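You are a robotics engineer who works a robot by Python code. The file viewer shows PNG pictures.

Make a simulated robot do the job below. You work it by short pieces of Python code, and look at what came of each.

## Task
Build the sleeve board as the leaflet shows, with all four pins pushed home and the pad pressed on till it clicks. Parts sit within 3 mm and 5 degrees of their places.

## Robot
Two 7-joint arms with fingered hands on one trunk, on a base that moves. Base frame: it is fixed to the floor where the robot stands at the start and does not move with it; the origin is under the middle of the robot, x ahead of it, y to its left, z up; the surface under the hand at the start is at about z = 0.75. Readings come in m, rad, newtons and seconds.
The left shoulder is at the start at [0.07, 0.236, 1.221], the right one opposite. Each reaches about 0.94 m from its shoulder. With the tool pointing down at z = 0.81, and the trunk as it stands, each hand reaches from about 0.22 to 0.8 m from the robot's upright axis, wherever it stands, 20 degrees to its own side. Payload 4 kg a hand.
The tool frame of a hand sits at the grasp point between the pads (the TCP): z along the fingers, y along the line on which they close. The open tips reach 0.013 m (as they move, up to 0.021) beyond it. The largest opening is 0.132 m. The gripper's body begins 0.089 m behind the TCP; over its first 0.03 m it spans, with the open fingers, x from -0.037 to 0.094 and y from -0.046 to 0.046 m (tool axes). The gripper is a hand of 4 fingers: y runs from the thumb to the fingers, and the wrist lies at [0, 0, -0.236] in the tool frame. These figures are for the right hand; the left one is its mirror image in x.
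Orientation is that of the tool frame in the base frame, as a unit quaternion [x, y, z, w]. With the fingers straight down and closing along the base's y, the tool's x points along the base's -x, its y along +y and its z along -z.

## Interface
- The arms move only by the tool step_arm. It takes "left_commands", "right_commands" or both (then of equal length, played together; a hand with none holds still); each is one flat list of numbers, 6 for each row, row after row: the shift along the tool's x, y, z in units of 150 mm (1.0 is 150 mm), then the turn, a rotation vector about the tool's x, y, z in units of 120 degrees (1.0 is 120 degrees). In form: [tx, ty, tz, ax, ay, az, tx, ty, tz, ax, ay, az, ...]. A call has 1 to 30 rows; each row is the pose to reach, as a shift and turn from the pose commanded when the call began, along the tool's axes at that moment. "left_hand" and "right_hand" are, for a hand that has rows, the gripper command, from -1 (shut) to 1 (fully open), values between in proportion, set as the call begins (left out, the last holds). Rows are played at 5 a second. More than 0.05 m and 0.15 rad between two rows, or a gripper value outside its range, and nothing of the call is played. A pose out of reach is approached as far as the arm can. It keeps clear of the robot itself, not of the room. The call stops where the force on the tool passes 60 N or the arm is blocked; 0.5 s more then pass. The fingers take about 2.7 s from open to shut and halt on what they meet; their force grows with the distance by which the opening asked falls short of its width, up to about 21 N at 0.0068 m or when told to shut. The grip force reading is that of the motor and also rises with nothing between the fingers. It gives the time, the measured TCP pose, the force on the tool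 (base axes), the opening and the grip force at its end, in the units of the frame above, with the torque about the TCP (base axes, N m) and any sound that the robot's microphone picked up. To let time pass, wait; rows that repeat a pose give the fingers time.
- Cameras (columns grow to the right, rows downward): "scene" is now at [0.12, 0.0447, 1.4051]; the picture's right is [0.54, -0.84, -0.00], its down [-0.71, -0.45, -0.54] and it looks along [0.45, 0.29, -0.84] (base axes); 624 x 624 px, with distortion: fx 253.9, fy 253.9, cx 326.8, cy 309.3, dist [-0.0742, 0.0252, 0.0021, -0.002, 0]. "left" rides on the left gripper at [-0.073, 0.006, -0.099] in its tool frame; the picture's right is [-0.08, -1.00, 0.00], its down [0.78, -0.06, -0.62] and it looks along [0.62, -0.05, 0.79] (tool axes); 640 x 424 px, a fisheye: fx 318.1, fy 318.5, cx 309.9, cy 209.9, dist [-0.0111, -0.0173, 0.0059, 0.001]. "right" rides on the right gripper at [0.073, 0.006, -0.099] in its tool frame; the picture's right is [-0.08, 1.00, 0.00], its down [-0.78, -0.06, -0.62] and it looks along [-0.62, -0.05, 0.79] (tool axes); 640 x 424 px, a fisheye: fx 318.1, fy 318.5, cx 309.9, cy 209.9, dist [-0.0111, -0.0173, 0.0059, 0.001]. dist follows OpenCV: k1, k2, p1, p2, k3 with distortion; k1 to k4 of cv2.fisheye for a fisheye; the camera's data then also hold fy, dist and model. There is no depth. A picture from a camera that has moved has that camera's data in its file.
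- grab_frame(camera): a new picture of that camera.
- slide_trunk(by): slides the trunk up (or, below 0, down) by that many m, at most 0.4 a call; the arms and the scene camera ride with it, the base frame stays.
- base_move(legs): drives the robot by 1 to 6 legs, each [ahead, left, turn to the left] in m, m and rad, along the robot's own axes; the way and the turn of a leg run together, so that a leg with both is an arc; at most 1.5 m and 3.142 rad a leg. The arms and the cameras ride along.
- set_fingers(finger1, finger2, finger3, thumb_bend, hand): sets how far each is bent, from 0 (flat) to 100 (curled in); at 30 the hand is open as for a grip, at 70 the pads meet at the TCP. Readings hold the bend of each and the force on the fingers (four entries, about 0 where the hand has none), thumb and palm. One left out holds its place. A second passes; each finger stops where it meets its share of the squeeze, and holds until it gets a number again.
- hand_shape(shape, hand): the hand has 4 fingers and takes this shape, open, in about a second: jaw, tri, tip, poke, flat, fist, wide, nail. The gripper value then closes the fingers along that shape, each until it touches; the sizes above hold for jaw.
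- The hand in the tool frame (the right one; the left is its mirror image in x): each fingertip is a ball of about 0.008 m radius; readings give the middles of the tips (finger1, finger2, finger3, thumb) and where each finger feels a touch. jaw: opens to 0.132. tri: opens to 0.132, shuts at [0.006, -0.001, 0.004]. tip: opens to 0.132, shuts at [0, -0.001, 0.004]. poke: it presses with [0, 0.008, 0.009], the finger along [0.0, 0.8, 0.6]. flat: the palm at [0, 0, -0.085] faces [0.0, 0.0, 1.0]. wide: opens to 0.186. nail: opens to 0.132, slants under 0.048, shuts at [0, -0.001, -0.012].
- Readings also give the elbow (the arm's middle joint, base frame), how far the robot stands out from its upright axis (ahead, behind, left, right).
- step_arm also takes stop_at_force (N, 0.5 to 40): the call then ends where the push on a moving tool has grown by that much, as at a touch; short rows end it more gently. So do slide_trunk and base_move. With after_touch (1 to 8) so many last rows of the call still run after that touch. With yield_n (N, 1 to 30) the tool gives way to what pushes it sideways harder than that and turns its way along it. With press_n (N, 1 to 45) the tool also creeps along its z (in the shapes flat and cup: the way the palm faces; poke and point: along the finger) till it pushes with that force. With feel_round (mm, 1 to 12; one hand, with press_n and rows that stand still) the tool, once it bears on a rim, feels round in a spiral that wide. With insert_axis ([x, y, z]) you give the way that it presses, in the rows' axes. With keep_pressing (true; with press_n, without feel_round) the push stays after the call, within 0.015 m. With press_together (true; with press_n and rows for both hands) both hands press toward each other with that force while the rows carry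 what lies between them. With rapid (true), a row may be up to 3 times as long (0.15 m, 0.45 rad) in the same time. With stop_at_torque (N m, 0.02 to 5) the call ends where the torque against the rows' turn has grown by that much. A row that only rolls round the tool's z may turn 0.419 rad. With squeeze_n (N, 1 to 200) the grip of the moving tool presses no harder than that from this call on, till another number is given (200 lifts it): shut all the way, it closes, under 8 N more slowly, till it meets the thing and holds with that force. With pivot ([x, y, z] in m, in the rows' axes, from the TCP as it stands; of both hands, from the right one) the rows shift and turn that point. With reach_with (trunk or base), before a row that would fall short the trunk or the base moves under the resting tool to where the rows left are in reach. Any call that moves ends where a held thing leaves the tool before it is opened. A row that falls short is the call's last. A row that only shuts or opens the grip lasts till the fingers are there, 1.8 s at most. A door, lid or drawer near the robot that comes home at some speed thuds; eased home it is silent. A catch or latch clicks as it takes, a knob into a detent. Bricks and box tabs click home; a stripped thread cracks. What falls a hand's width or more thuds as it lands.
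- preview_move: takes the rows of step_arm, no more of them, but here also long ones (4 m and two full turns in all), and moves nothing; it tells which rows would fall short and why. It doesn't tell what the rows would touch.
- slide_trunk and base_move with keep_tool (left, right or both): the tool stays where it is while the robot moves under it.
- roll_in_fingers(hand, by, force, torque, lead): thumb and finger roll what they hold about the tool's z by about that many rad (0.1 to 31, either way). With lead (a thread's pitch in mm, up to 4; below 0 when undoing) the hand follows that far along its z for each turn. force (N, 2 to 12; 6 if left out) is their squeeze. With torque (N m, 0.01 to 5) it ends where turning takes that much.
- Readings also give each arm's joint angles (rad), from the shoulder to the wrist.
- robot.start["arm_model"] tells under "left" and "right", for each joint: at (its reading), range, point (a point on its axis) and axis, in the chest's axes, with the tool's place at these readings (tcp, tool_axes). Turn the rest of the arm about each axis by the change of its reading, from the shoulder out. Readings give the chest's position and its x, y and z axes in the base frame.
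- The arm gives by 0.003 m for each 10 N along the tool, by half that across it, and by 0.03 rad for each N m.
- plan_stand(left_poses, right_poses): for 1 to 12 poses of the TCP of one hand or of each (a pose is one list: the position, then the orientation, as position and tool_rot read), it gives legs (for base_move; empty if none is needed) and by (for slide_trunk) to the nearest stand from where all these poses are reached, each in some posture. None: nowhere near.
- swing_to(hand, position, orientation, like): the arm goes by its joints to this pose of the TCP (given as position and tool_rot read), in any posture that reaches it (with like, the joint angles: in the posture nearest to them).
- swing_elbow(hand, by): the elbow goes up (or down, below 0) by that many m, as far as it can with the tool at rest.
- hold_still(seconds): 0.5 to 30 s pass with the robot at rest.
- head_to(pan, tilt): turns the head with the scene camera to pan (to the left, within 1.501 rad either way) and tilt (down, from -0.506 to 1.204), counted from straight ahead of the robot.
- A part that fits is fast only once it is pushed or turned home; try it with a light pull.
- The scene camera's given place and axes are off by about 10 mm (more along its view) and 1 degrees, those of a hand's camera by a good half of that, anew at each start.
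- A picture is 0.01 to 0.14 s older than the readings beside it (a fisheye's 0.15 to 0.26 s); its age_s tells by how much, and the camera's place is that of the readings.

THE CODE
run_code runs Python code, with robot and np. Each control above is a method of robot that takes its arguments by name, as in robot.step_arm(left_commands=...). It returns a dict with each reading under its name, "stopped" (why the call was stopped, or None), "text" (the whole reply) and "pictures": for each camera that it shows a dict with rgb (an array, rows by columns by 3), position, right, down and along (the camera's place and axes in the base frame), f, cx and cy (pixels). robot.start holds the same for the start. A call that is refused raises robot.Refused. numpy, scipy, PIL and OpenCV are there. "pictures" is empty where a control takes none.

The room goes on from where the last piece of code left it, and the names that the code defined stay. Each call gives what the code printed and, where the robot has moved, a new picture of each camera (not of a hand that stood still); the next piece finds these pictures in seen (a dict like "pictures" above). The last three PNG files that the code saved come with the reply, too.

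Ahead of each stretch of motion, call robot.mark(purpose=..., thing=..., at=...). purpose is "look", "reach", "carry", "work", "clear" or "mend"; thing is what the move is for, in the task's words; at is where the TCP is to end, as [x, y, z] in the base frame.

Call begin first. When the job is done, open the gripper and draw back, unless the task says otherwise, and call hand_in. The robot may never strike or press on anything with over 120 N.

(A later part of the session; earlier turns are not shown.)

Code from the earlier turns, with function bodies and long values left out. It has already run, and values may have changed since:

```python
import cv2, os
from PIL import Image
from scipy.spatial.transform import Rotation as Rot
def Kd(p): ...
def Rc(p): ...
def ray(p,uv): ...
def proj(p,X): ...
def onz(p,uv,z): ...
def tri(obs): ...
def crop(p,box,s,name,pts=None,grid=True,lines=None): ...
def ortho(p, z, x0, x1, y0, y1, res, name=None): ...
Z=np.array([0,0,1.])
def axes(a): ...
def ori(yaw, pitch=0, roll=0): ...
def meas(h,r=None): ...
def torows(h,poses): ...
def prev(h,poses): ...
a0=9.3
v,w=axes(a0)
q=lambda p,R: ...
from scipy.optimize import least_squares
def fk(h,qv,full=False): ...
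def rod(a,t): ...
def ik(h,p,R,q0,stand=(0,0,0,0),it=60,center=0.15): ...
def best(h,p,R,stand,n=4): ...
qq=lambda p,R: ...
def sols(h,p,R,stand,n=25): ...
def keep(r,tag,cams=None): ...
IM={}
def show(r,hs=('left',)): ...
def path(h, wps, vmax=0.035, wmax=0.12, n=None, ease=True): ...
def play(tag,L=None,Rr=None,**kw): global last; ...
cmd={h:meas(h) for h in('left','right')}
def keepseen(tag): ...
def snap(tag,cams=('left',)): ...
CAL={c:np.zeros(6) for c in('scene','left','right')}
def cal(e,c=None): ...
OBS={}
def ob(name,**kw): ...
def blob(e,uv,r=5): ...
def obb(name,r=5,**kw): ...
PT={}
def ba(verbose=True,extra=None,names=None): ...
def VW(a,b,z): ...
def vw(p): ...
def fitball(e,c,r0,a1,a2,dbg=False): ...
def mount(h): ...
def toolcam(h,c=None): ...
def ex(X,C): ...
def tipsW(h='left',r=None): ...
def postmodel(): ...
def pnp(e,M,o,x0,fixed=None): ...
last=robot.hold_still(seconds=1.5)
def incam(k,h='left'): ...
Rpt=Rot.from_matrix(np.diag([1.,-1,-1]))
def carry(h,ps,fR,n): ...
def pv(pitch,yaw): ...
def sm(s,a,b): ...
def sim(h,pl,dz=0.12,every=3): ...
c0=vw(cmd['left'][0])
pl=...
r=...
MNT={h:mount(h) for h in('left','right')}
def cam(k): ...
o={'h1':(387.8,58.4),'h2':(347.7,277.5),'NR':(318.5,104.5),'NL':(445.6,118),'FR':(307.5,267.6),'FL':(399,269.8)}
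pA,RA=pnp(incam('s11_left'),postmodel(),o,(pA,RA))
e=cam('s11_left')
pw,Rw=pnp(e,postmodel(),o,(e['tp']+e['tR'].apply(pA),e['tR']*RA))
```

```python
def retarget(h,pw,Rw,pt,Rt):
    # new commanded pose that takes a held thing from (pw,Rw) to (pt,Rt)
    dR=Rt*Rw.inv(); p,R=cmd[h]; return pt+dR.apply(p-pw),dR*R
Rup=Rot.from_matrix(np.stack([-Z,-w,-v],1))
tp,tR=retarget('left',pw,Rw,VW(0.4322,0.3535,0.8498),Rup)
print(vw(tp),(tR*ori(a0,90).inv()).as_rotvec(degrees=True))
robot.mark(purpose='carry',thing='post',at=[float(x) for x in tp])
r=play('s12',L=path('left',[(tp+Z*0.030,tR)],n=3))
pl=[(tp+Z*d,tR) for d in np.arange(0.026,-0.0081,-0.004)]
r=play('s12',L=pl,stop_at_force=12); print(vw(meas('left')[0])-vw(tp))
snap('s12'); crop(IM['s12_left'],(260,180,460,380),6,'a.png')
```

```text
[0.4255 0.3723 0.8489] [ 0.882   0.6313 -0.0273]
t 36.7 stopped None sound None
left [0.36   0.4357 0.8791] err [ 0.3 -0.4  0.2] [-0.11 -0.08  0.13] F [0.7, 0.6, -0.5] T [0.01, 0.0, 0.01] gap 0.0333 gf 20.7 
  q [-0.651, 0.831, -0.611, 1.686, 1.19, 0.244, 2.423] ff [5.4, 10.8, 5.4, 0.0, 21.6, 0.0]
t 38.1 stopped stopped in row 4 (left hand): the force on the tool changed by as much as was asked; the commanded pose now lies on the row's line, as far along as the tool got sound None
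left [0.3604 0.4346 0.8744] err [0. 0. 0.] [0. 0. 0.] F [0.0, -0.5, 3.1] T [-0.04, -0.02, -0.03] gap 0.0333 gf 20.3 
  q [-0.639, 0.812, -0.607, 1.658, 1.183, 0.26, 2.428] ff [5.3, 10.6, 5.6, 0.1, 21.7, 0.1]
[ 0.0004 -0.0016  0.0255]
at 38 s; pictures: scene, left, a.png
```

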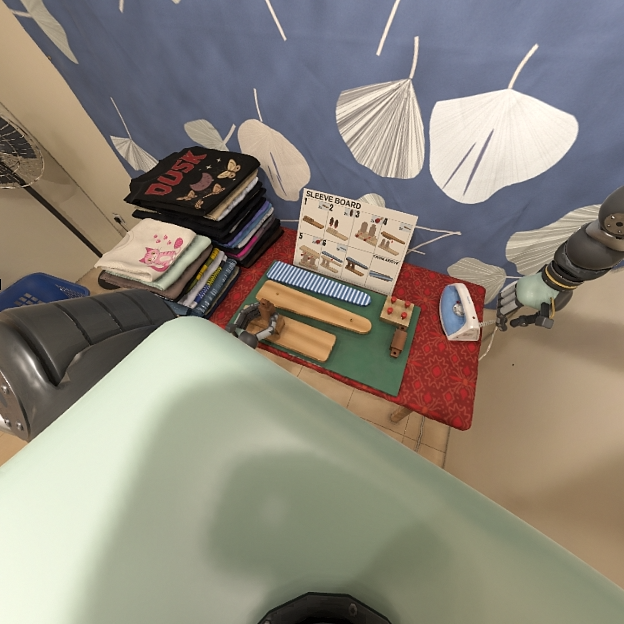

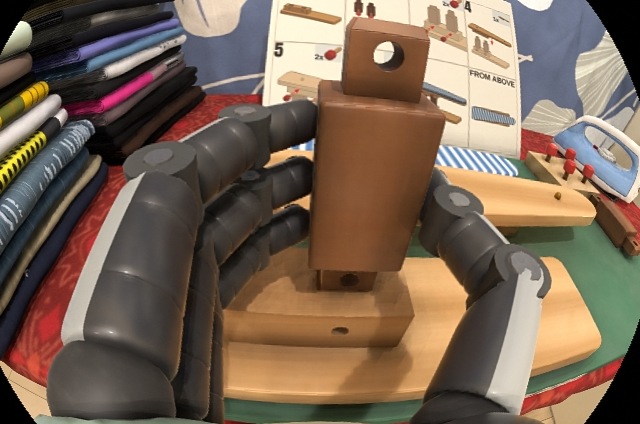

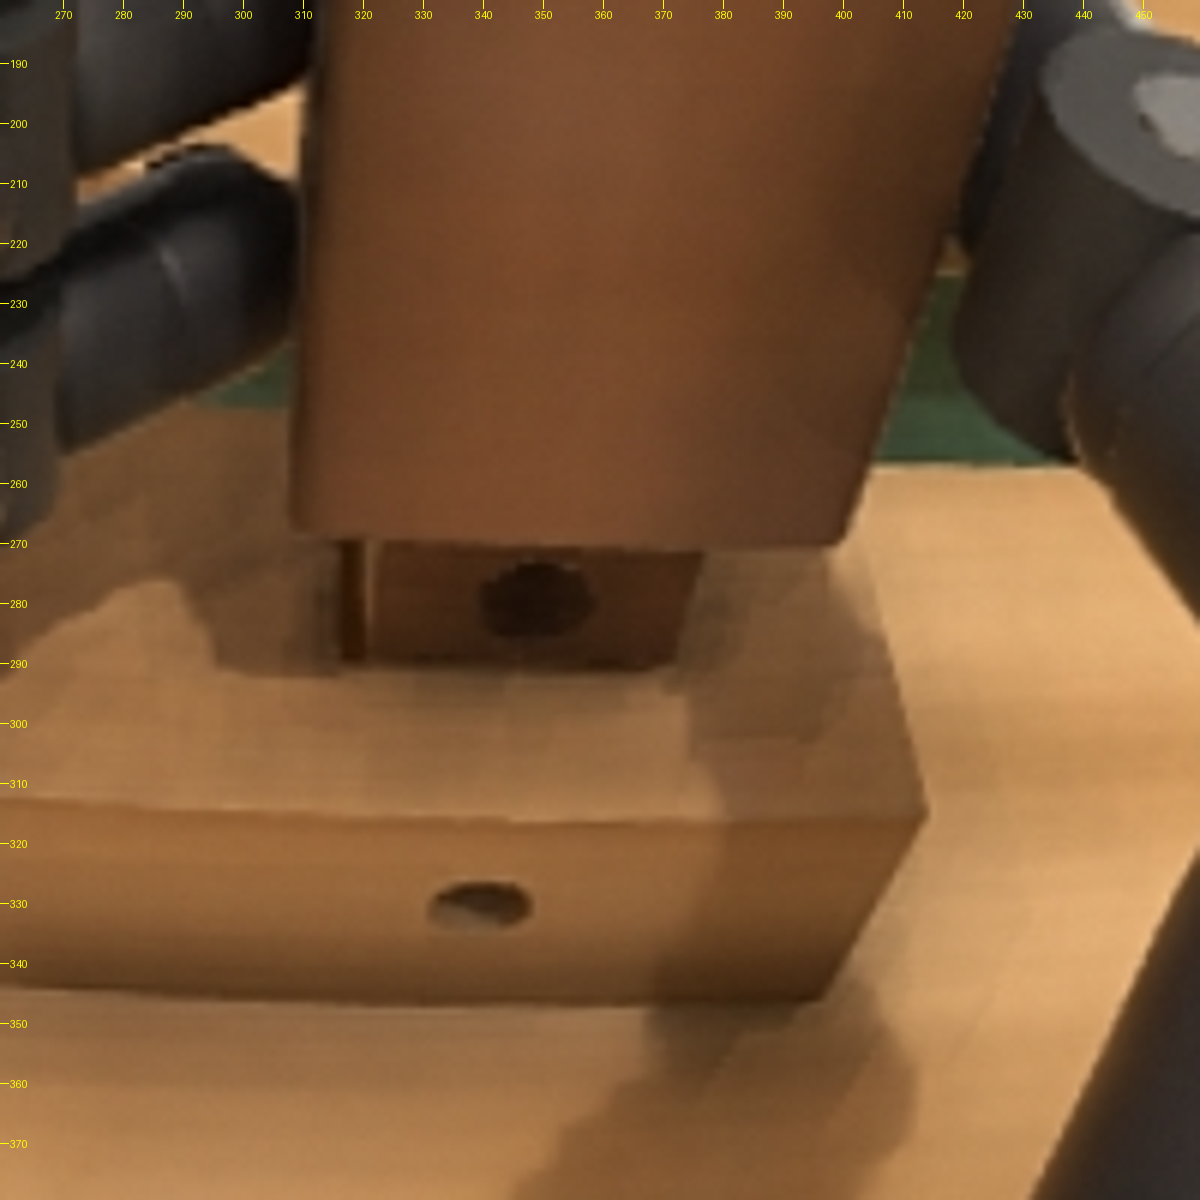

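```python
ob('bFR',s12_left=(414.2,315.2)); ob('bFRb',s11_left=(389.3,372.3),s12_left=(396.6,346.0)); ob('H2',s11_left=(337,361.6),s12_left=(339.5,330.2),s0_scene=(260,307.7))
ob('m2FL',s12_left=(316,290)); ob('stud2',s12_left=(558,196.3))
crop(IM['s12_left'],(520,130,640,260),8,'b.png')
ba(verbose=('m2','bF','H'),extra=ex)
e=cam('s12_left')
o={'h1':(388.3,53.3+3),'h2':(349.1,279.3),'NR':(318.5,104.5),'NL':(445.6,118),'FR':(308.2,268.6),'FL':(400,270.4)}
crop(IM['s12_left'],(300,0,460,135),7,'a.png')
```

```text
scene [  1.2  -1.  -17.4  -0.6   3.1   8.9] +- [4.1 5.3 2.1 7.3 5.4 3.4]
left [-0.8  5.5  6.7 -2.3 -4.2  2.1] +- [0.7 0.7 0.7 3.4 2.7 2.3]
right [ 2.   2.3 -5.7 -3.1 -3.1 -0.6] +- [0.9 0.8 1.1 3.3 3.2 2.5]
m2 [0.3694 0.4188 0.8161] vw [0.4322 0.3536] +- [1.1 0.8 2.5]
bFL [0.329  0.5298 0.8143] vw [0.4103 0.4697] +- [1.4 1.5 2.8]
bFR [0.3533 0.3809 0.8156] vw [0.4102 0.3188] +- [0.8 0.7 1.2]
m2BL [0.3744 0.4326 0.8155] vw [0.4394 0.3664] +- [0.9 0.7 1.3]
m2BR [0.3784 0.4075 0.8159] vw [0.4392 0.341 ] +- [0.9 0.7 1.2]
m2FR [0.3642 0.4051 0.8153] vw [0.4249 0.3409] +- [0.9 0.7 1.3]
m2FL [0.3599 0.4303 0.8162] vw [0.4247 0.3665] +- [0.9 0.7 1.3]
bFRb [0.3548 0.38   0.7809] vw [0.4116 0.3177] +- [3.  1.6 5.6]
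H2 [0.3465 0.4154 0.8046] vw [0.4091 0.354 ] +- [1.4 0.7 2.4]
s0_left rms 0.21 [-0.6  0.2 -0.5  0.5 -0.1 -0.6] []
s0_right rms 0.25 [ 0.   0.7  0.2 -1.6 -0.2  0.5] []
s0_scene rms 0.24 [ 0.  -0.  -0.1 -0.   0.   0.1] []
s11_left rms 0.35 [ 0.7  0.2  1.8 -1.  -0.7  2.4] []
s12_left rms 0.37 [-0.   0.1 -1.1  0.9  1.  -2.4] []
s1_left rms 0.22 [ 0.1  0.4  0.1 -1.2 -0.2  1. ] []
s1_right rms 0.27 [-0.2 -0.4 -0.5  1.6 -0.1 -0.8] []
s2_right rms 0.25 [ 0.3 -0.1  0.3 -0.3  0.2  0.2] []
s3_left rms 0.25 [-0.5 -0.3  0.9  0.2 -0.6 -1. ] []
s4_left rms 0.3 [ 1.1  1.1 -1.3 -0.7  0.9 -0.2] []
s5_left rms 0.21 [-0.3 -1.5  0.6  1.  -0.4  1. ] []
at 38 s; pictures: b.png, a.png
```

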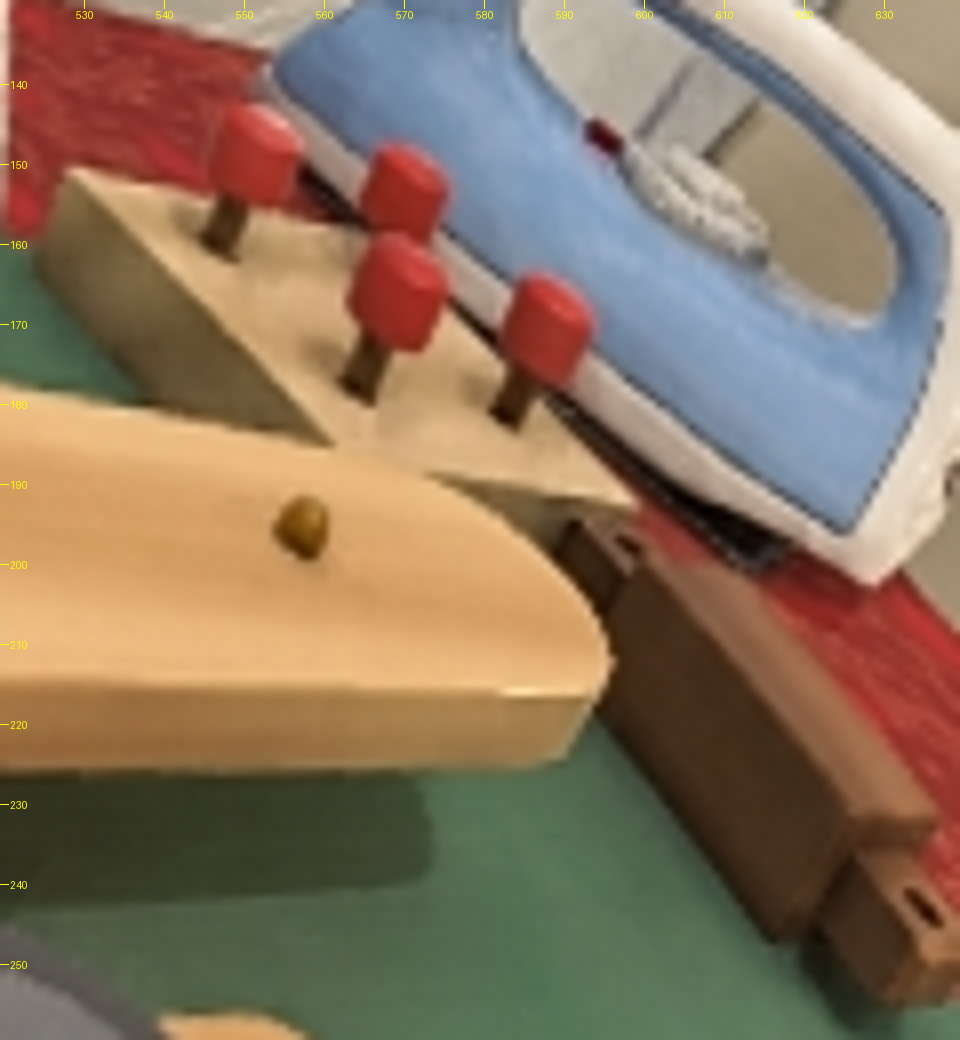

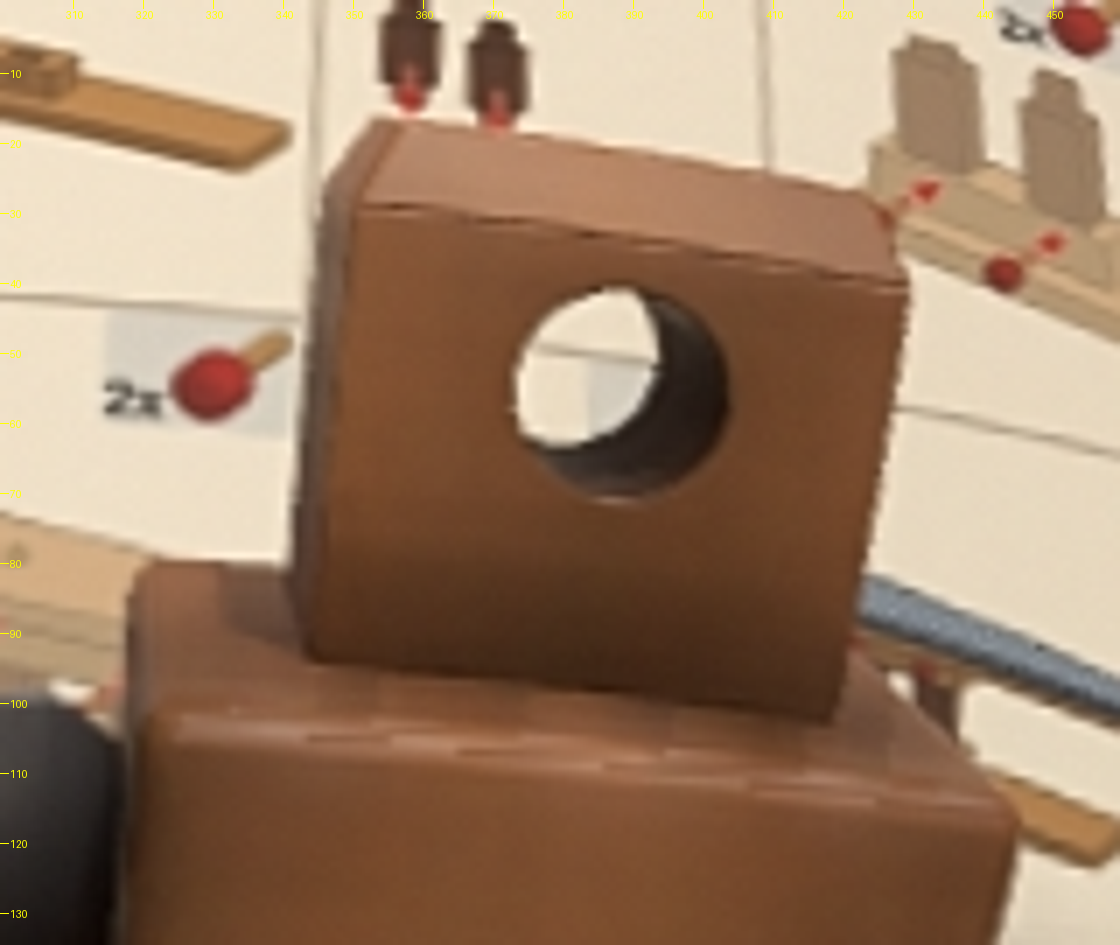

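```python
o={'h1':(388.3,55.8),'h2':(349.1,279.3),'NR':(319,102.5),'NL':(445.2,116),'FR':(308.2,268.6),'FL':(400,270.4)}
pw,Rw=pnp(e,postmodel(),o,(e['tp']+e['tR'].apply(pA),e['tR']*RA))
print('post centre',vw(pw),'tip',vw(pw+Rw.apply([0.061,0,0])),'axes',[vw(a) for a in Rw.as_matrix().T])
print('mortise',vw(np.mean([PT['m2'+k] for k in('BL','BR','FL','FR')],0)))
def onplane(e,uv,p,n):
    d=ray(e,uv); return e['position']+d*((p-e['position'])@n)/(d@n)
n=Rw.apply([0,0,1]); pf=pw+n*0.008
for uv in[(350.4,28.8),(428.8,40.8),(356,17),(422,27),(344.5,94.2),(418.2,102.6),(372.8,55),(403.6,56.6),(321.6,286),(372.6,288)]: print(uv,Rw.inv().apply(onplane(e,uv,pf,n)-pw))
```

```text
rms 0.86 sd mm/deg [0.3 0.1 0.2] [0.1 0.3 0.5]
post centre [0.4329 0.3522 0.8753] tip [0.432  0.3515 0.8143] axes [array([-0.0138, -0.0106, -0.9998]), array([ 0.002 , -0.9999,  0.0106]), array([-0.9999, -0.0019,  0.0139])]
mortise [0.4321 0.3537 0.8157]
(350.4, 28.8) [-0.0567 -0.012   0.008 ]
(428.8, 40.8) [-0.0565  0.0123  0.008 ]
(356, 17) [-0.0605 -0.0107  0.008 ]
(422, 27) [-0.0605  0.0095  0.008 ]
(344.5, 94.2) [-0.0358 -0.0119  0.008 ]
(418.2, 102.6) [-0.0356  0.0123  0.008 ]
(372.8, 55) [-0.0493 -0.0046  0.008 ]
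(403.6, 56.6) [-0.0501  0.005   0.008 ]
(321.6, 286) [ 0.0547 -0.0124  0.008 ]
(372.6, 288) [0.0558 0.0126 0.008 ]
at 38 s; pictures: none, as the robot has not moved
```

```python
def online(p0,pl,pm):
    ps=[p0]+list(pl); b=None
    for i in range(len(ps)-1):
        a,c=np.array(ps[i][0]),np.array(ps[i+1][0]); d=c-a; t=np.clip((pm-a)@d/max(d@d,1e-12),0,1); x=a+t*d
        if b is None or np.linalg.norm(x-pm)<b[0]: b=(np.linalg.norm(x-pm),x,ps[i][1]*Rot.from_rotvec(t*(ps[i][1].inv()*ps[i+1][1]).as_rotvec()))
    return b[1],b[2]
def play(tag,L=None,Rr=None,**kw):
    global last
    a={}
    if L is not None: a['left_commands']=torows('left',L)
    if Rr is not None: a['right_commands']=torows('right',Rr)
    r=robot.step_arm(**a,**kw); last=r
    for h,pl in(('left',L),('right',Rr)):
        if pl is None: continue
        if 'press_n' in kw or 'yield_n' in kw: cmd[h]=(meas(h,r)[0],pl[-1][1])
        elif r['stopped']: cmd[h]=online(cmd[h],pl,meas(h,r)[0])
        else: cmd[h]=(np.array(pl[-1][0]),pl[-1][1])
    show(r,[h for h,pl in(('left',L),('right',Rr)) if pl is not None])
    ex_=[l for l in r['text'].split('\n') if not l.startswith(('left_','right_','time','trunk','robot x','stands','chest','head','left joints','right joints'))]
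    if ex_: print('   >>',ex_)
    return r
cmd['left']=(tp+Z*0.0255,tR)
tp=tp+w*0.0023
robot.mark(purpose='carry',thing='post',at=[float(x) for x in tp])
pl=[(tp+Z*0.027,tR)]*2+[(tp+Z*d,tR) for d in np.arange(0.024,-0.0081,-0.004)]
r=play('s13',L=pl,stop_at_force=14); print(vw(meas('left')[0])-vw(tp))
snap('s13'); crop(IM['s13_left'],(260,180,460,380),6,'a.png')
```

```text
t 39.8 stopped stopped in row 6 (left hand): the force on the tool changed by as much as was asked; the commanded pose now lies on the row's line, as far along as the tool got sound None
left [0.3606 0.4393 0.8717] err [1.3 0.9 0. ] [-0.17 -0.33  0.22] F [-0.4, 1.0, 1.8] T [-0.07, -0.01, -0.03] gap 0.0336 gf 21.1 
  q [-0.644, 0.81, -0.599, 1.655, 1.18, 0.262, 2.435] ff [4.9, 11.3, 4.8, 0.0, 21.1, 0.1]
   >> ["stopped in row 6 (left hand): the force on the tool changed by as much as was asked; the commanded pose now lies on the row's line, as far along as the tool got"]
[0.0014 0.0007 0.0228]
at 40 s; pictures: scene, left, a.png
```

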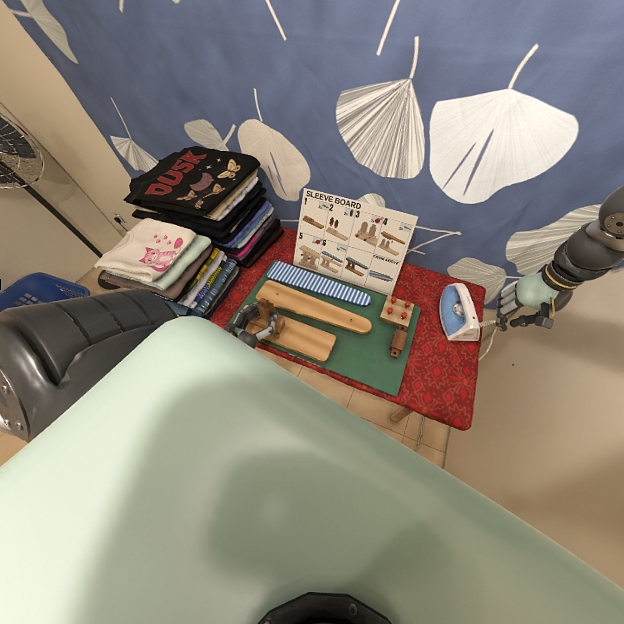

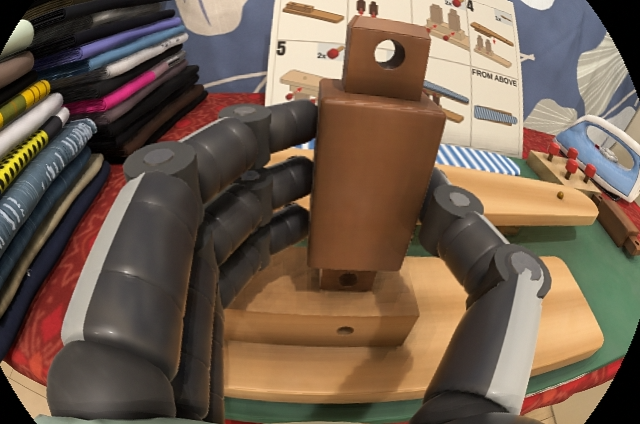

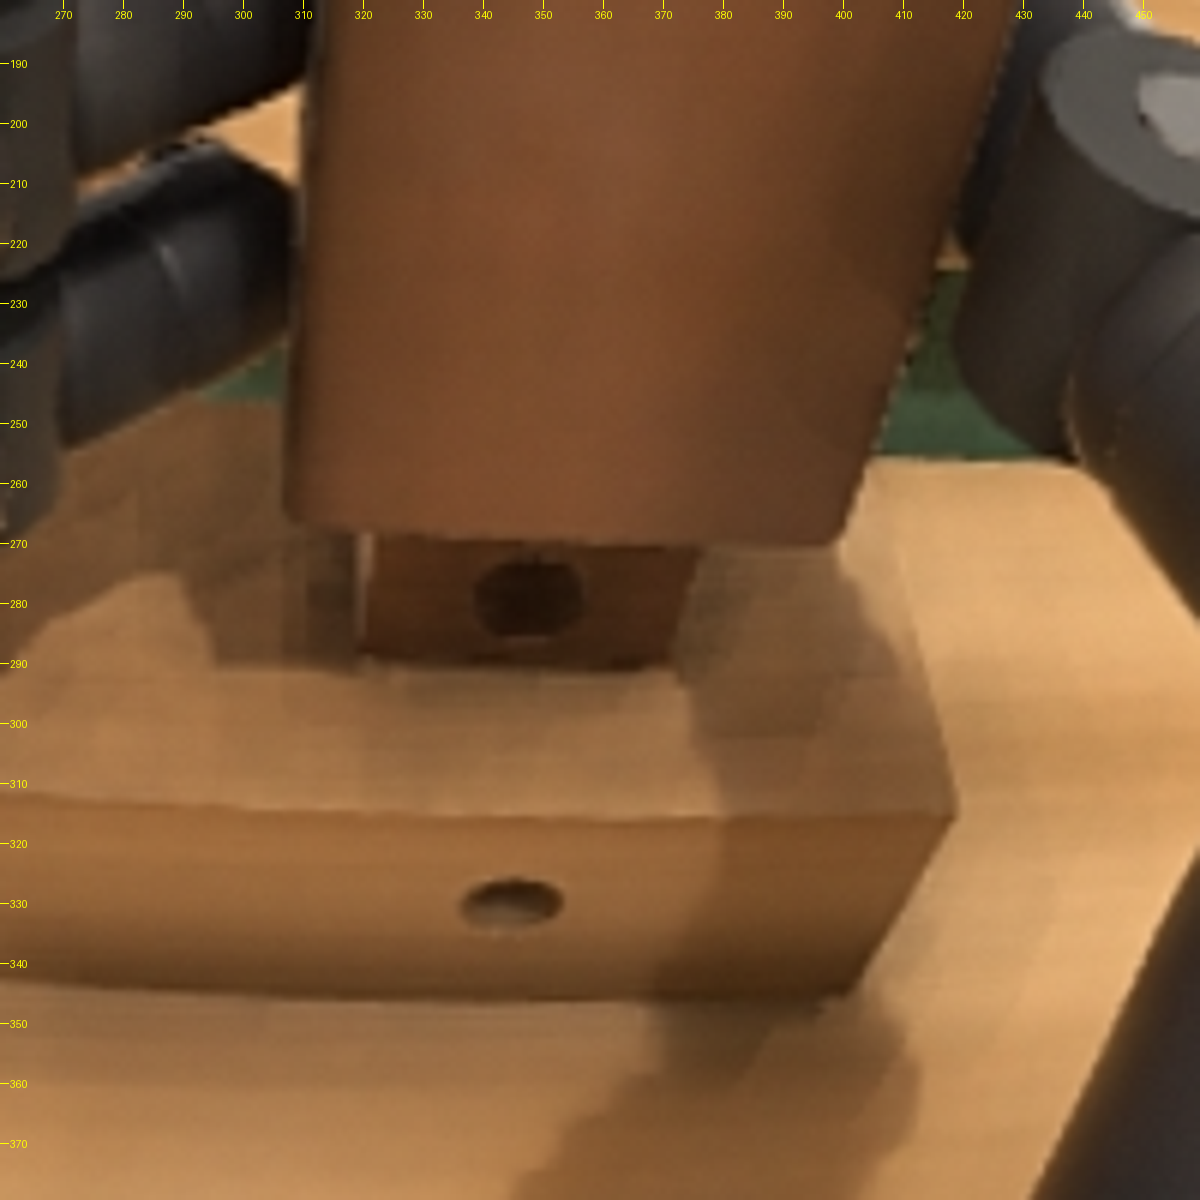

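```python
ob('bFR',s13_left=(418.9,315.6)); ob('bFRb',s13_left=(401,345.2)); ob('H2',s13_left=(344.7,330.1))
def regcam(k,pts,sp=0.001,sr=0.002):
    e=IM[k]; X=np.array([PT[n] for n in pts]); U=np.array([OBS[n][k] for n in pts])
    def f(d): return np.r_[((proj(cal(e,CAL[e['cam']]+d),X)-U)/0.4).ravel(),d[:3]/sp,d[3:]/sr]
    s=least_squares(f,np.zeros(6),x_scale=0.001); e['D']=s.x; print('D',np.round(s.x*1000,1),'res',np.round(s.fun[:-6]*0.4,1)); return cam(k)
e=regcam('s13_left',['bFR','bFRb','H2'])
crop(IM['s13_left'],(300,0,460,135),7,'a.png')
crop(e,(300,255,400,305),12,'b.png',lines=[[PT['m2'+k] for k in('BL','BR','FR','FL','BL')]])
g=IM['s13_left']['rgb'].astype(float); Image.fromarray(np.clip((g/255)**0.6*330,0,255).astype(np.uint8)).crop((300,255,400,305)).resize((1200,600),Image.BICUBIC).save('c.png')
```

```text
D [ 0.  -0.3 -0.4 -0.6 -0.1  0.2] res [ 0.1 -0.4 -0.2  0.5  0.1 -0. ]
at 40 s; pictures: a.png, b.png, c.png
```

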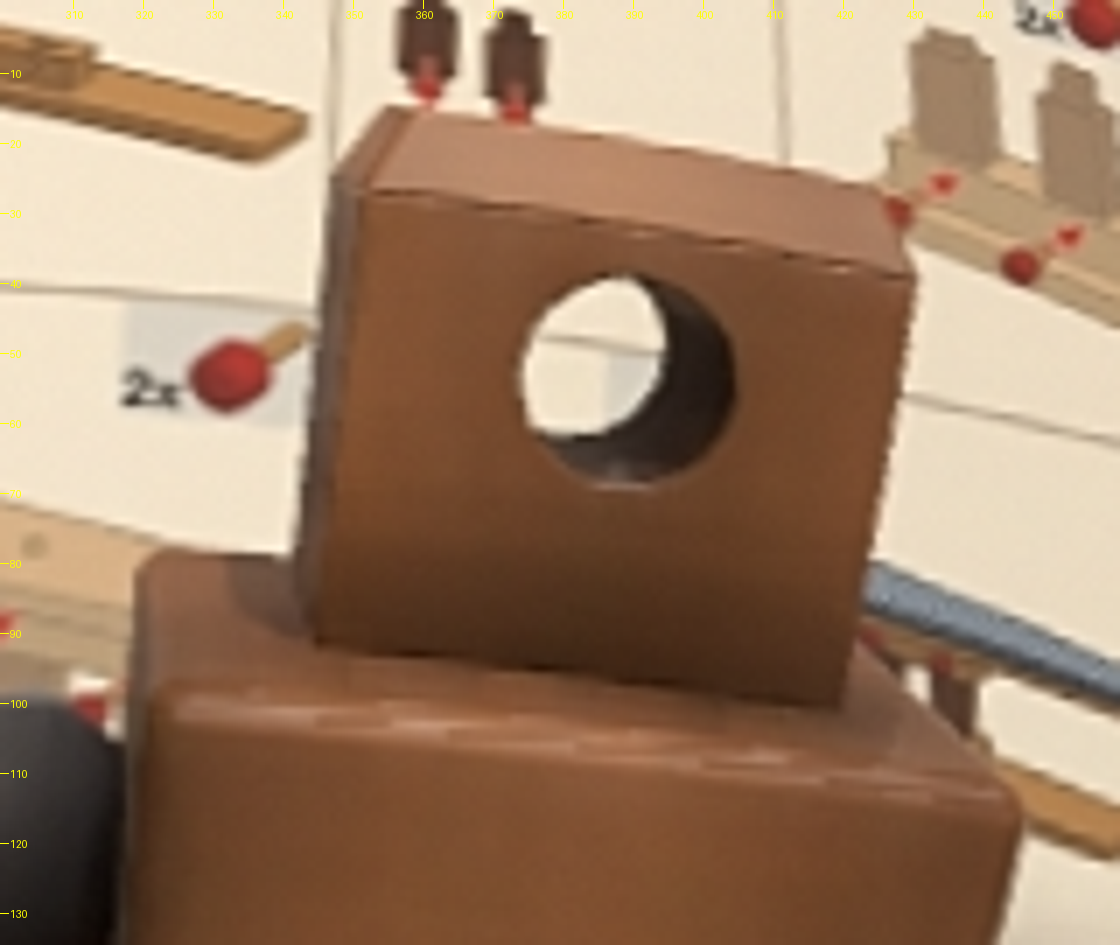

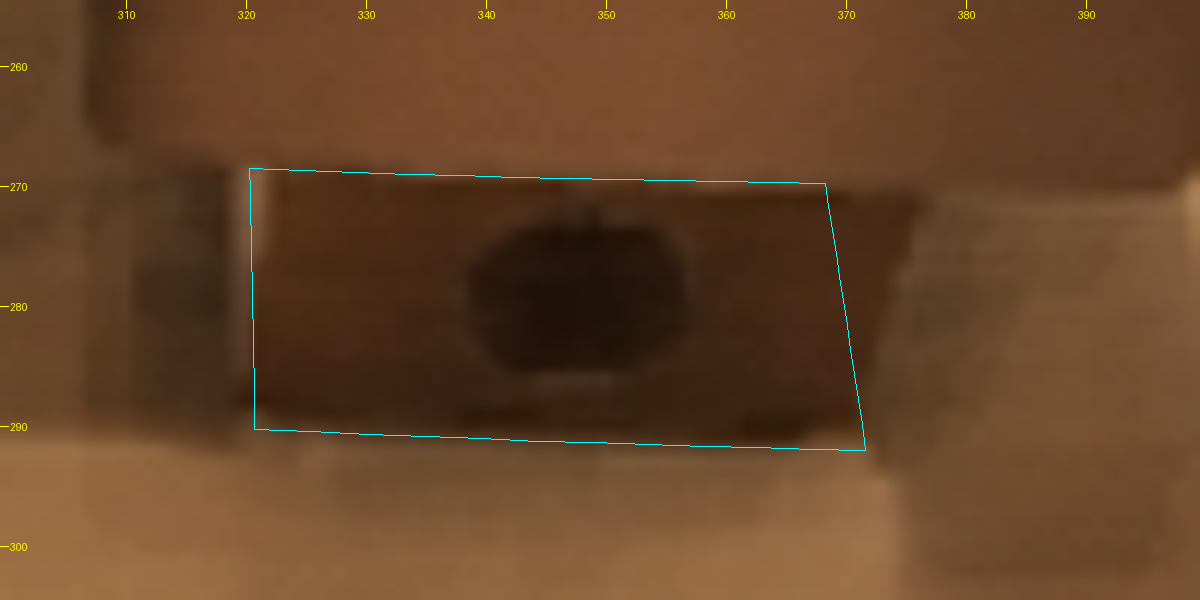

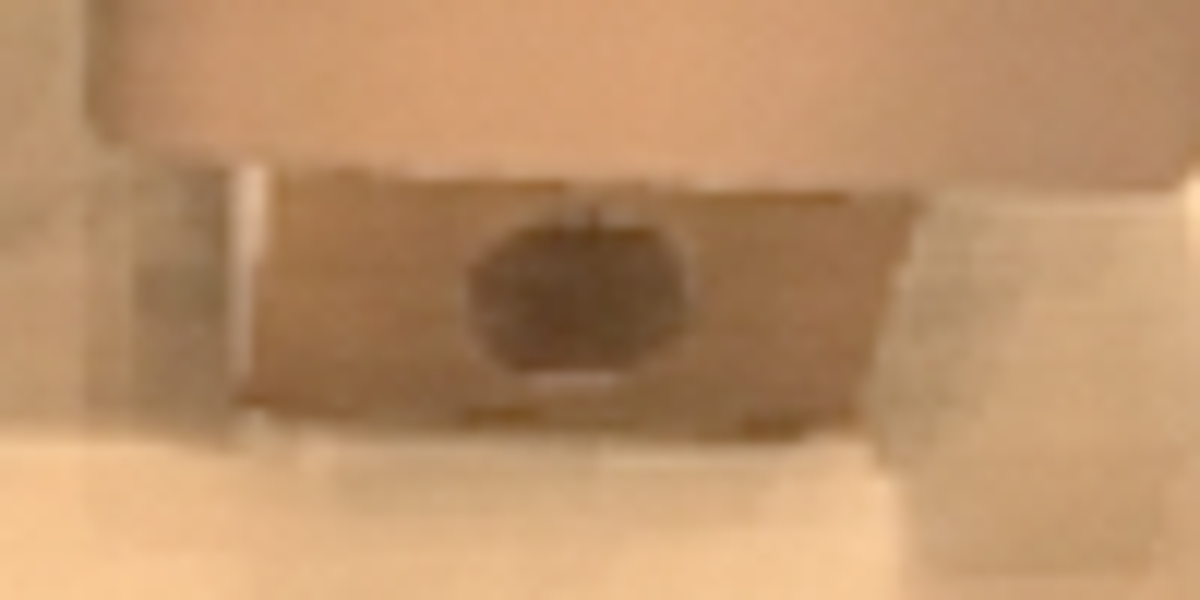

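```python
o={'h1':(389.1,53.9),'h2':(347.6,279.1),'NR':(320,100.3),'NL':(446,114.5),'FR':(307.2,267.6),'FL':(399.6,270.2)}
pw,Rw=pnp(e,postmodel(),o,(pw,Rw))
print('post centre',vw(pw),'tip',vw(pw+Rw.apply([0.061,0,0])),'axes',[vw(a) for a in Rw.as_matrix().T])
tp,tR=retarget('left',pw,Rw,VW(0.4321+0.0018,0.3537,0.8507),Rup)
print(vw(tp),vw(cmd['left'][0]),(tR*cmd['left'][1].inv()).as_rotvec(degrees=True))
```

```text
rms 0.88 sd mm/deg [0.3 0.1 0.2] [0.1 0.3 0.5]
post centre [0.4333 0.3548 0.8753] tip [0.4319 0.3547 0.8143] axes [array([-0.0218, -0.0008, -0.9998]), array([ 0.0096, -1.    ,  0.0006]), array([-0.9997, -0.0095,  0.0218])]
[0.4264 0.3736 0.847 ] [0.4255 0.3746 0.8717] [ 0.2437 -1.225  -0.5471]
at 40 s; pictures: none, as the robot has not moved
```

```python
tp=tp+w*0.0004
robot.mark(purpose='carry',thing='post',at=[float(x) for x in tp])
pl=[(cmd['left'][0]+Z*0.003,cmd['left'][1]),(tp+Z*0.028,tR),(tp+Z*0.027,tR)]+[(tp+Z*d,tR) for d in np.arange(0.024,-0.0081,-0.004)]
r=play('s14',L=pl,stop_at_force=12); print(vw(meas('left')[0])-vw(tp))
snap('s14'); crop(IM['s14_left'],(260,180,460,380),6,'a.png')
```

```text
t 41.7 stopped stopped in row 7 (left hand): the force on the tool changed by as much as was asked; the commanded pose now lies on the row's line, as far along as the tool got sound None
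left [0.3619 0.4382 0.8725] err [1.6 0.2 0. ] [-0.11  0.03  0.19] F [0.1, -0.6, -0.9] T [0.0, 0.01, 0.03] gap 0.0336 gf 20.8 
  q [-0.635, 0.798, -0.593, 1.628, 1.176, 0.293, 2.443] ff [5.1, 11.4, 4.9, 0.0, 21.5, 0.0]
   >> ["stopped in row 7 (left hand): the force on the tool changed by as much as was asked; the commanded pose now lies on the row's line, as far along as the tool got"]
[ 0.0016 -0.      0.0255]
at 42 s; pictures: scene, left, a.png
```

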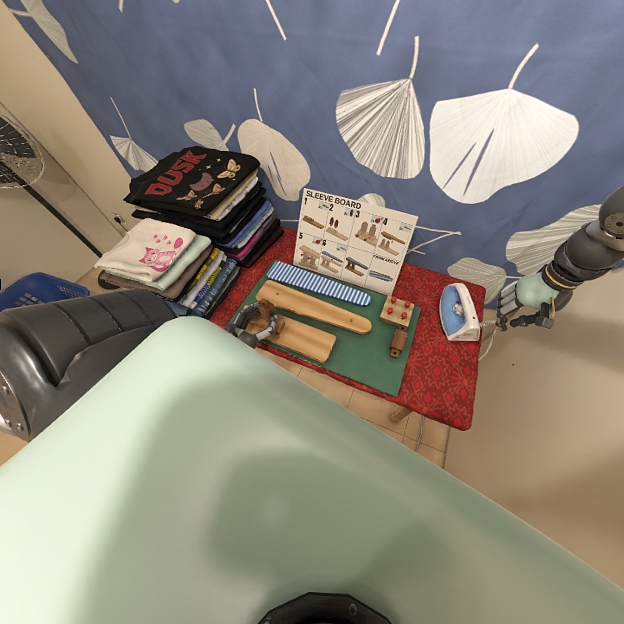

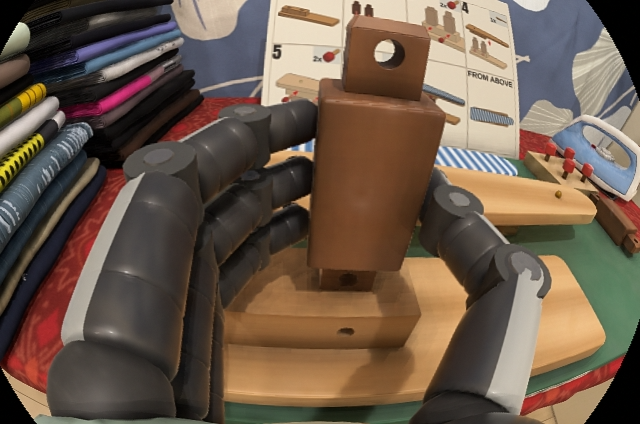

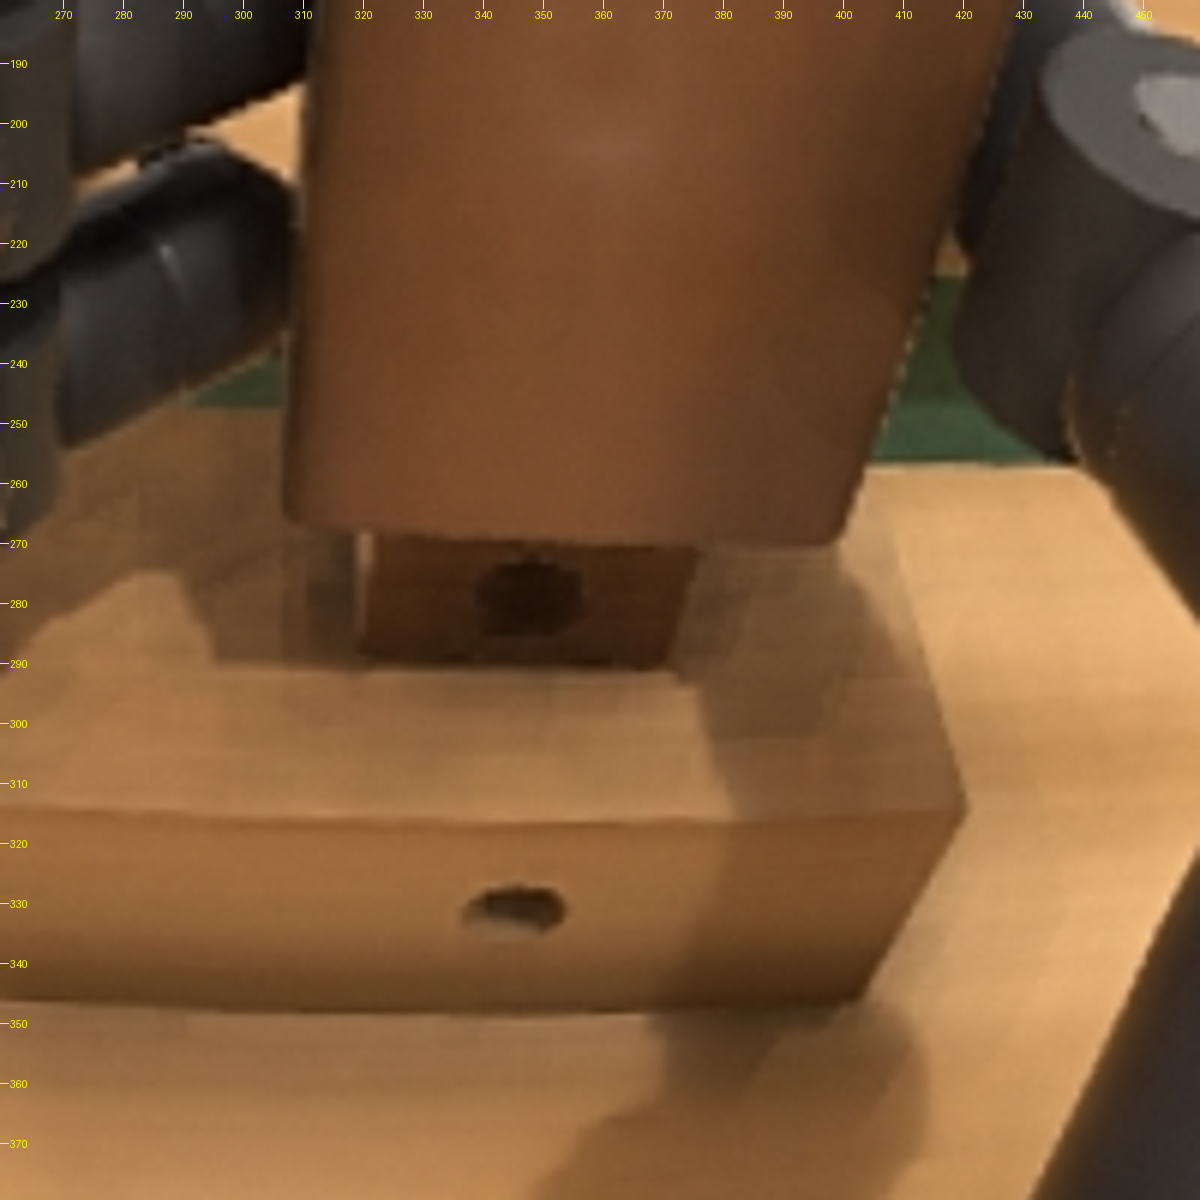

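```python
def track(k0,k1,uv,r=7,s=12):
    a=cv2.cvtColor(IM[k0]['rgb'],cv2.COLOR_RGB2GRAY); b=cv2.cvtColor(IM[k1]['rgb'],cv2.COLOR_RGB2GRAY)
    p1,stt,err=cv2.calcOpticalFlowPyrLK(a,b,np.float32(uv).reshape(-1,1,2),None,winSize=(2*r+1,2*r+1),maxLevel=2,criteria=(3,50,0.001))
    return p1.reshape(-1,2)
pts=np.array([(558,196),(552,149),(588,171),(30,250),(60,150),(330,55),(492,115),(414.2,315.2),(396.6,346),(339.5,330.2),(560,262),(598,335)])
for k in('s13_left','s14_left'): print(k,np.round(track('s12_left',k,pts)-pts,1).tolist())
for k in('s12_left','s13_left','s14_left'):
    e=cal(IM[k]); print(k,vw(e['position']),vw(e['along']),vw(onz(e,track('s12_left',k,pts)[7],0.8156)),vw(onz(e,track('s12_left',k,pts)[0],0.8127)))
W=Image.new('RGB',(1200,1080))
for i,k in enumerate(('s12_left','s13_left','s14_left')):
    g=IM[k]['rgb'].astype(float); W.paste(Image.fromarray(np.clip((g/255)**0.6*330,0,255).astype(np.uint8)).crop((300,265,400,295)).resize((1200,360),Image.BICUBIC),(0,360*i))
W.save('a.png')
```

```text
s13_left [[2.4, -0.6], [2.2, -0.8], [1.8, -0.6], [1.1, 1.1], [2.5, -0.7], [2.6, -1.3], [3.7, -0.6], [4.9, -0.6], [3.2, 0.5], [5.3, -0.5], [2.5, -0.7], [2.5, -0.2]]
s14_left [[0.4, -1.4], [-1.2, -0.5], [-1.1, -0.7], [-0.5, 0.6], [-1.5, 2.9], [-1.6, 1.9], [0.2, 0.8], [6.6, -0.9], [4.3, 2.1], [6.0, 0.8], [2.5, -1.8], [4.4, -2.3]]
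s12_left [0.3307 0.3766 0.9394] [ 0.7858 -0.0349 -0.6175] [0.4105 0.3192 0.8156] [0.5338 0.1201 0.8127]
s13_left [0.3307 0.3787 0.9393] [ 0.7844 -0.0333 -0.6194] [0.4104 0.3188 0.8156] [0.5359 0.1174 0.8127]
s14_left [0.3303 0.3804 0.9353] [ 0.794  -0.0406 -0.6065] [0.4095 0.3205 0.8156] [0.5328 0.1229 0.8127]
at 42 s; pictures: a.png
```

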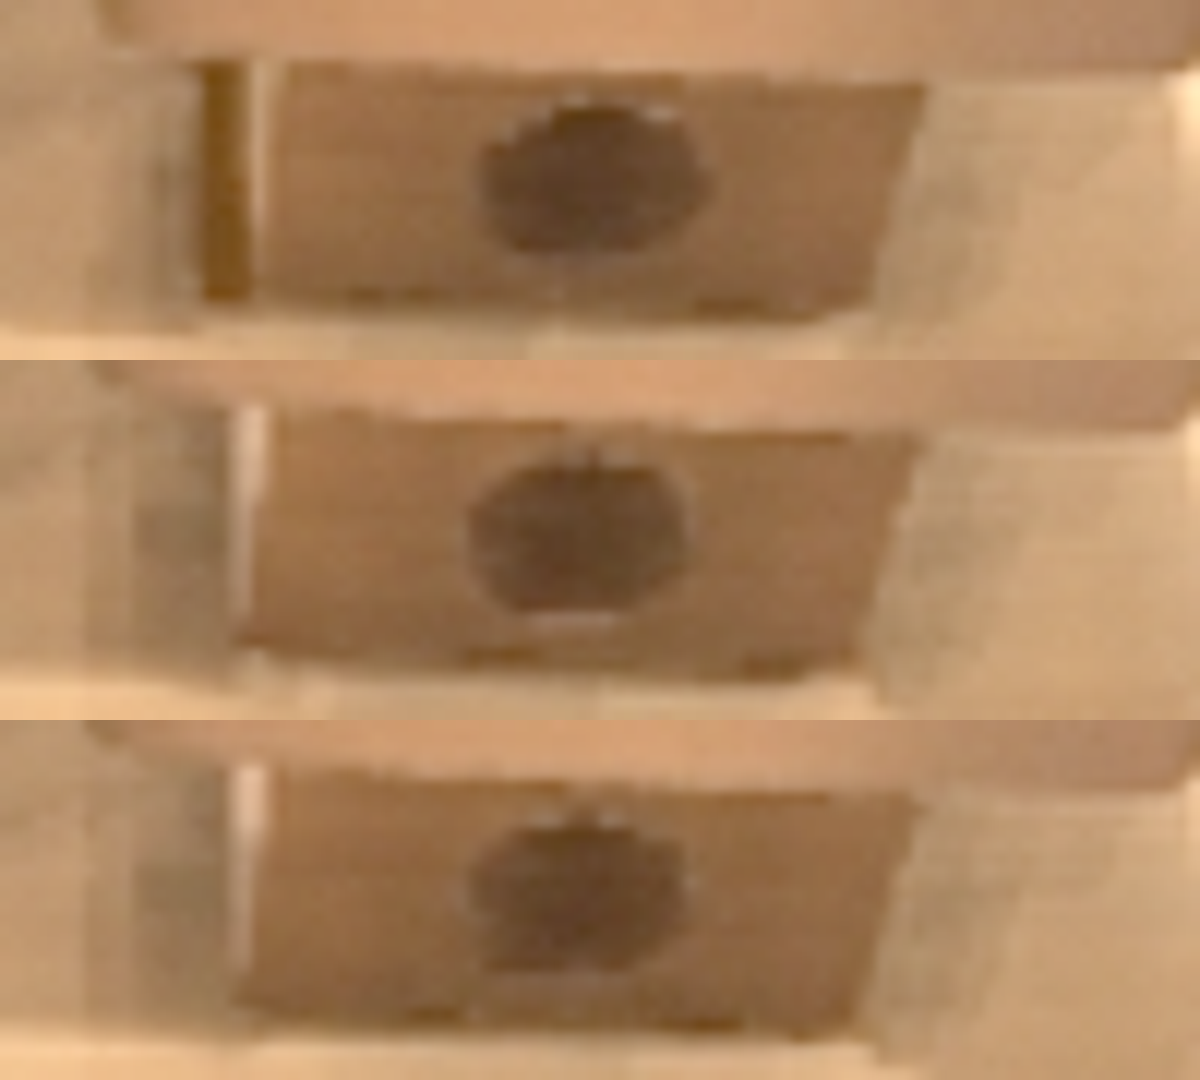

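```python
robot.mark(purpose='work',thing='post',at=[float(x) for x in tp])
p,R=cmd['left']; ax=[float(x) for x in R.inv().apply(-Z)]
r=play('s15',L=[(p,R)]*3,press_n=18,feel_round=3,insert_axis=ax); print(vw(meas('left')[0])-vw(tp))
snap('s15'); crop(IM['s15_left'],(260,180,460,380),6,'a.png')
```

```text
t 62.1 stopped None sound None
left [0.3606 0.4385 0.8481] err [0. 0. 0.] [-0.16 -0.3   0.1 ] F [2.1, -2.0, 5.9] T [-0.11, 0.01, 0.11] gap 0.0329 gf 20.1 
  q [-0.609, 0.714, -0.553, 1.524, 1.126, 0.367, 2.464] ff [4.5, 10.1, 5.3, 0.1, 22.8, 0.1]
   >> ['the left tool went since the first touch: [-0.001, 0.0008, -0.0003]']
[0.0004 0.0005 0.0011]
at 62 s; pictures: scene, left, a.png
```

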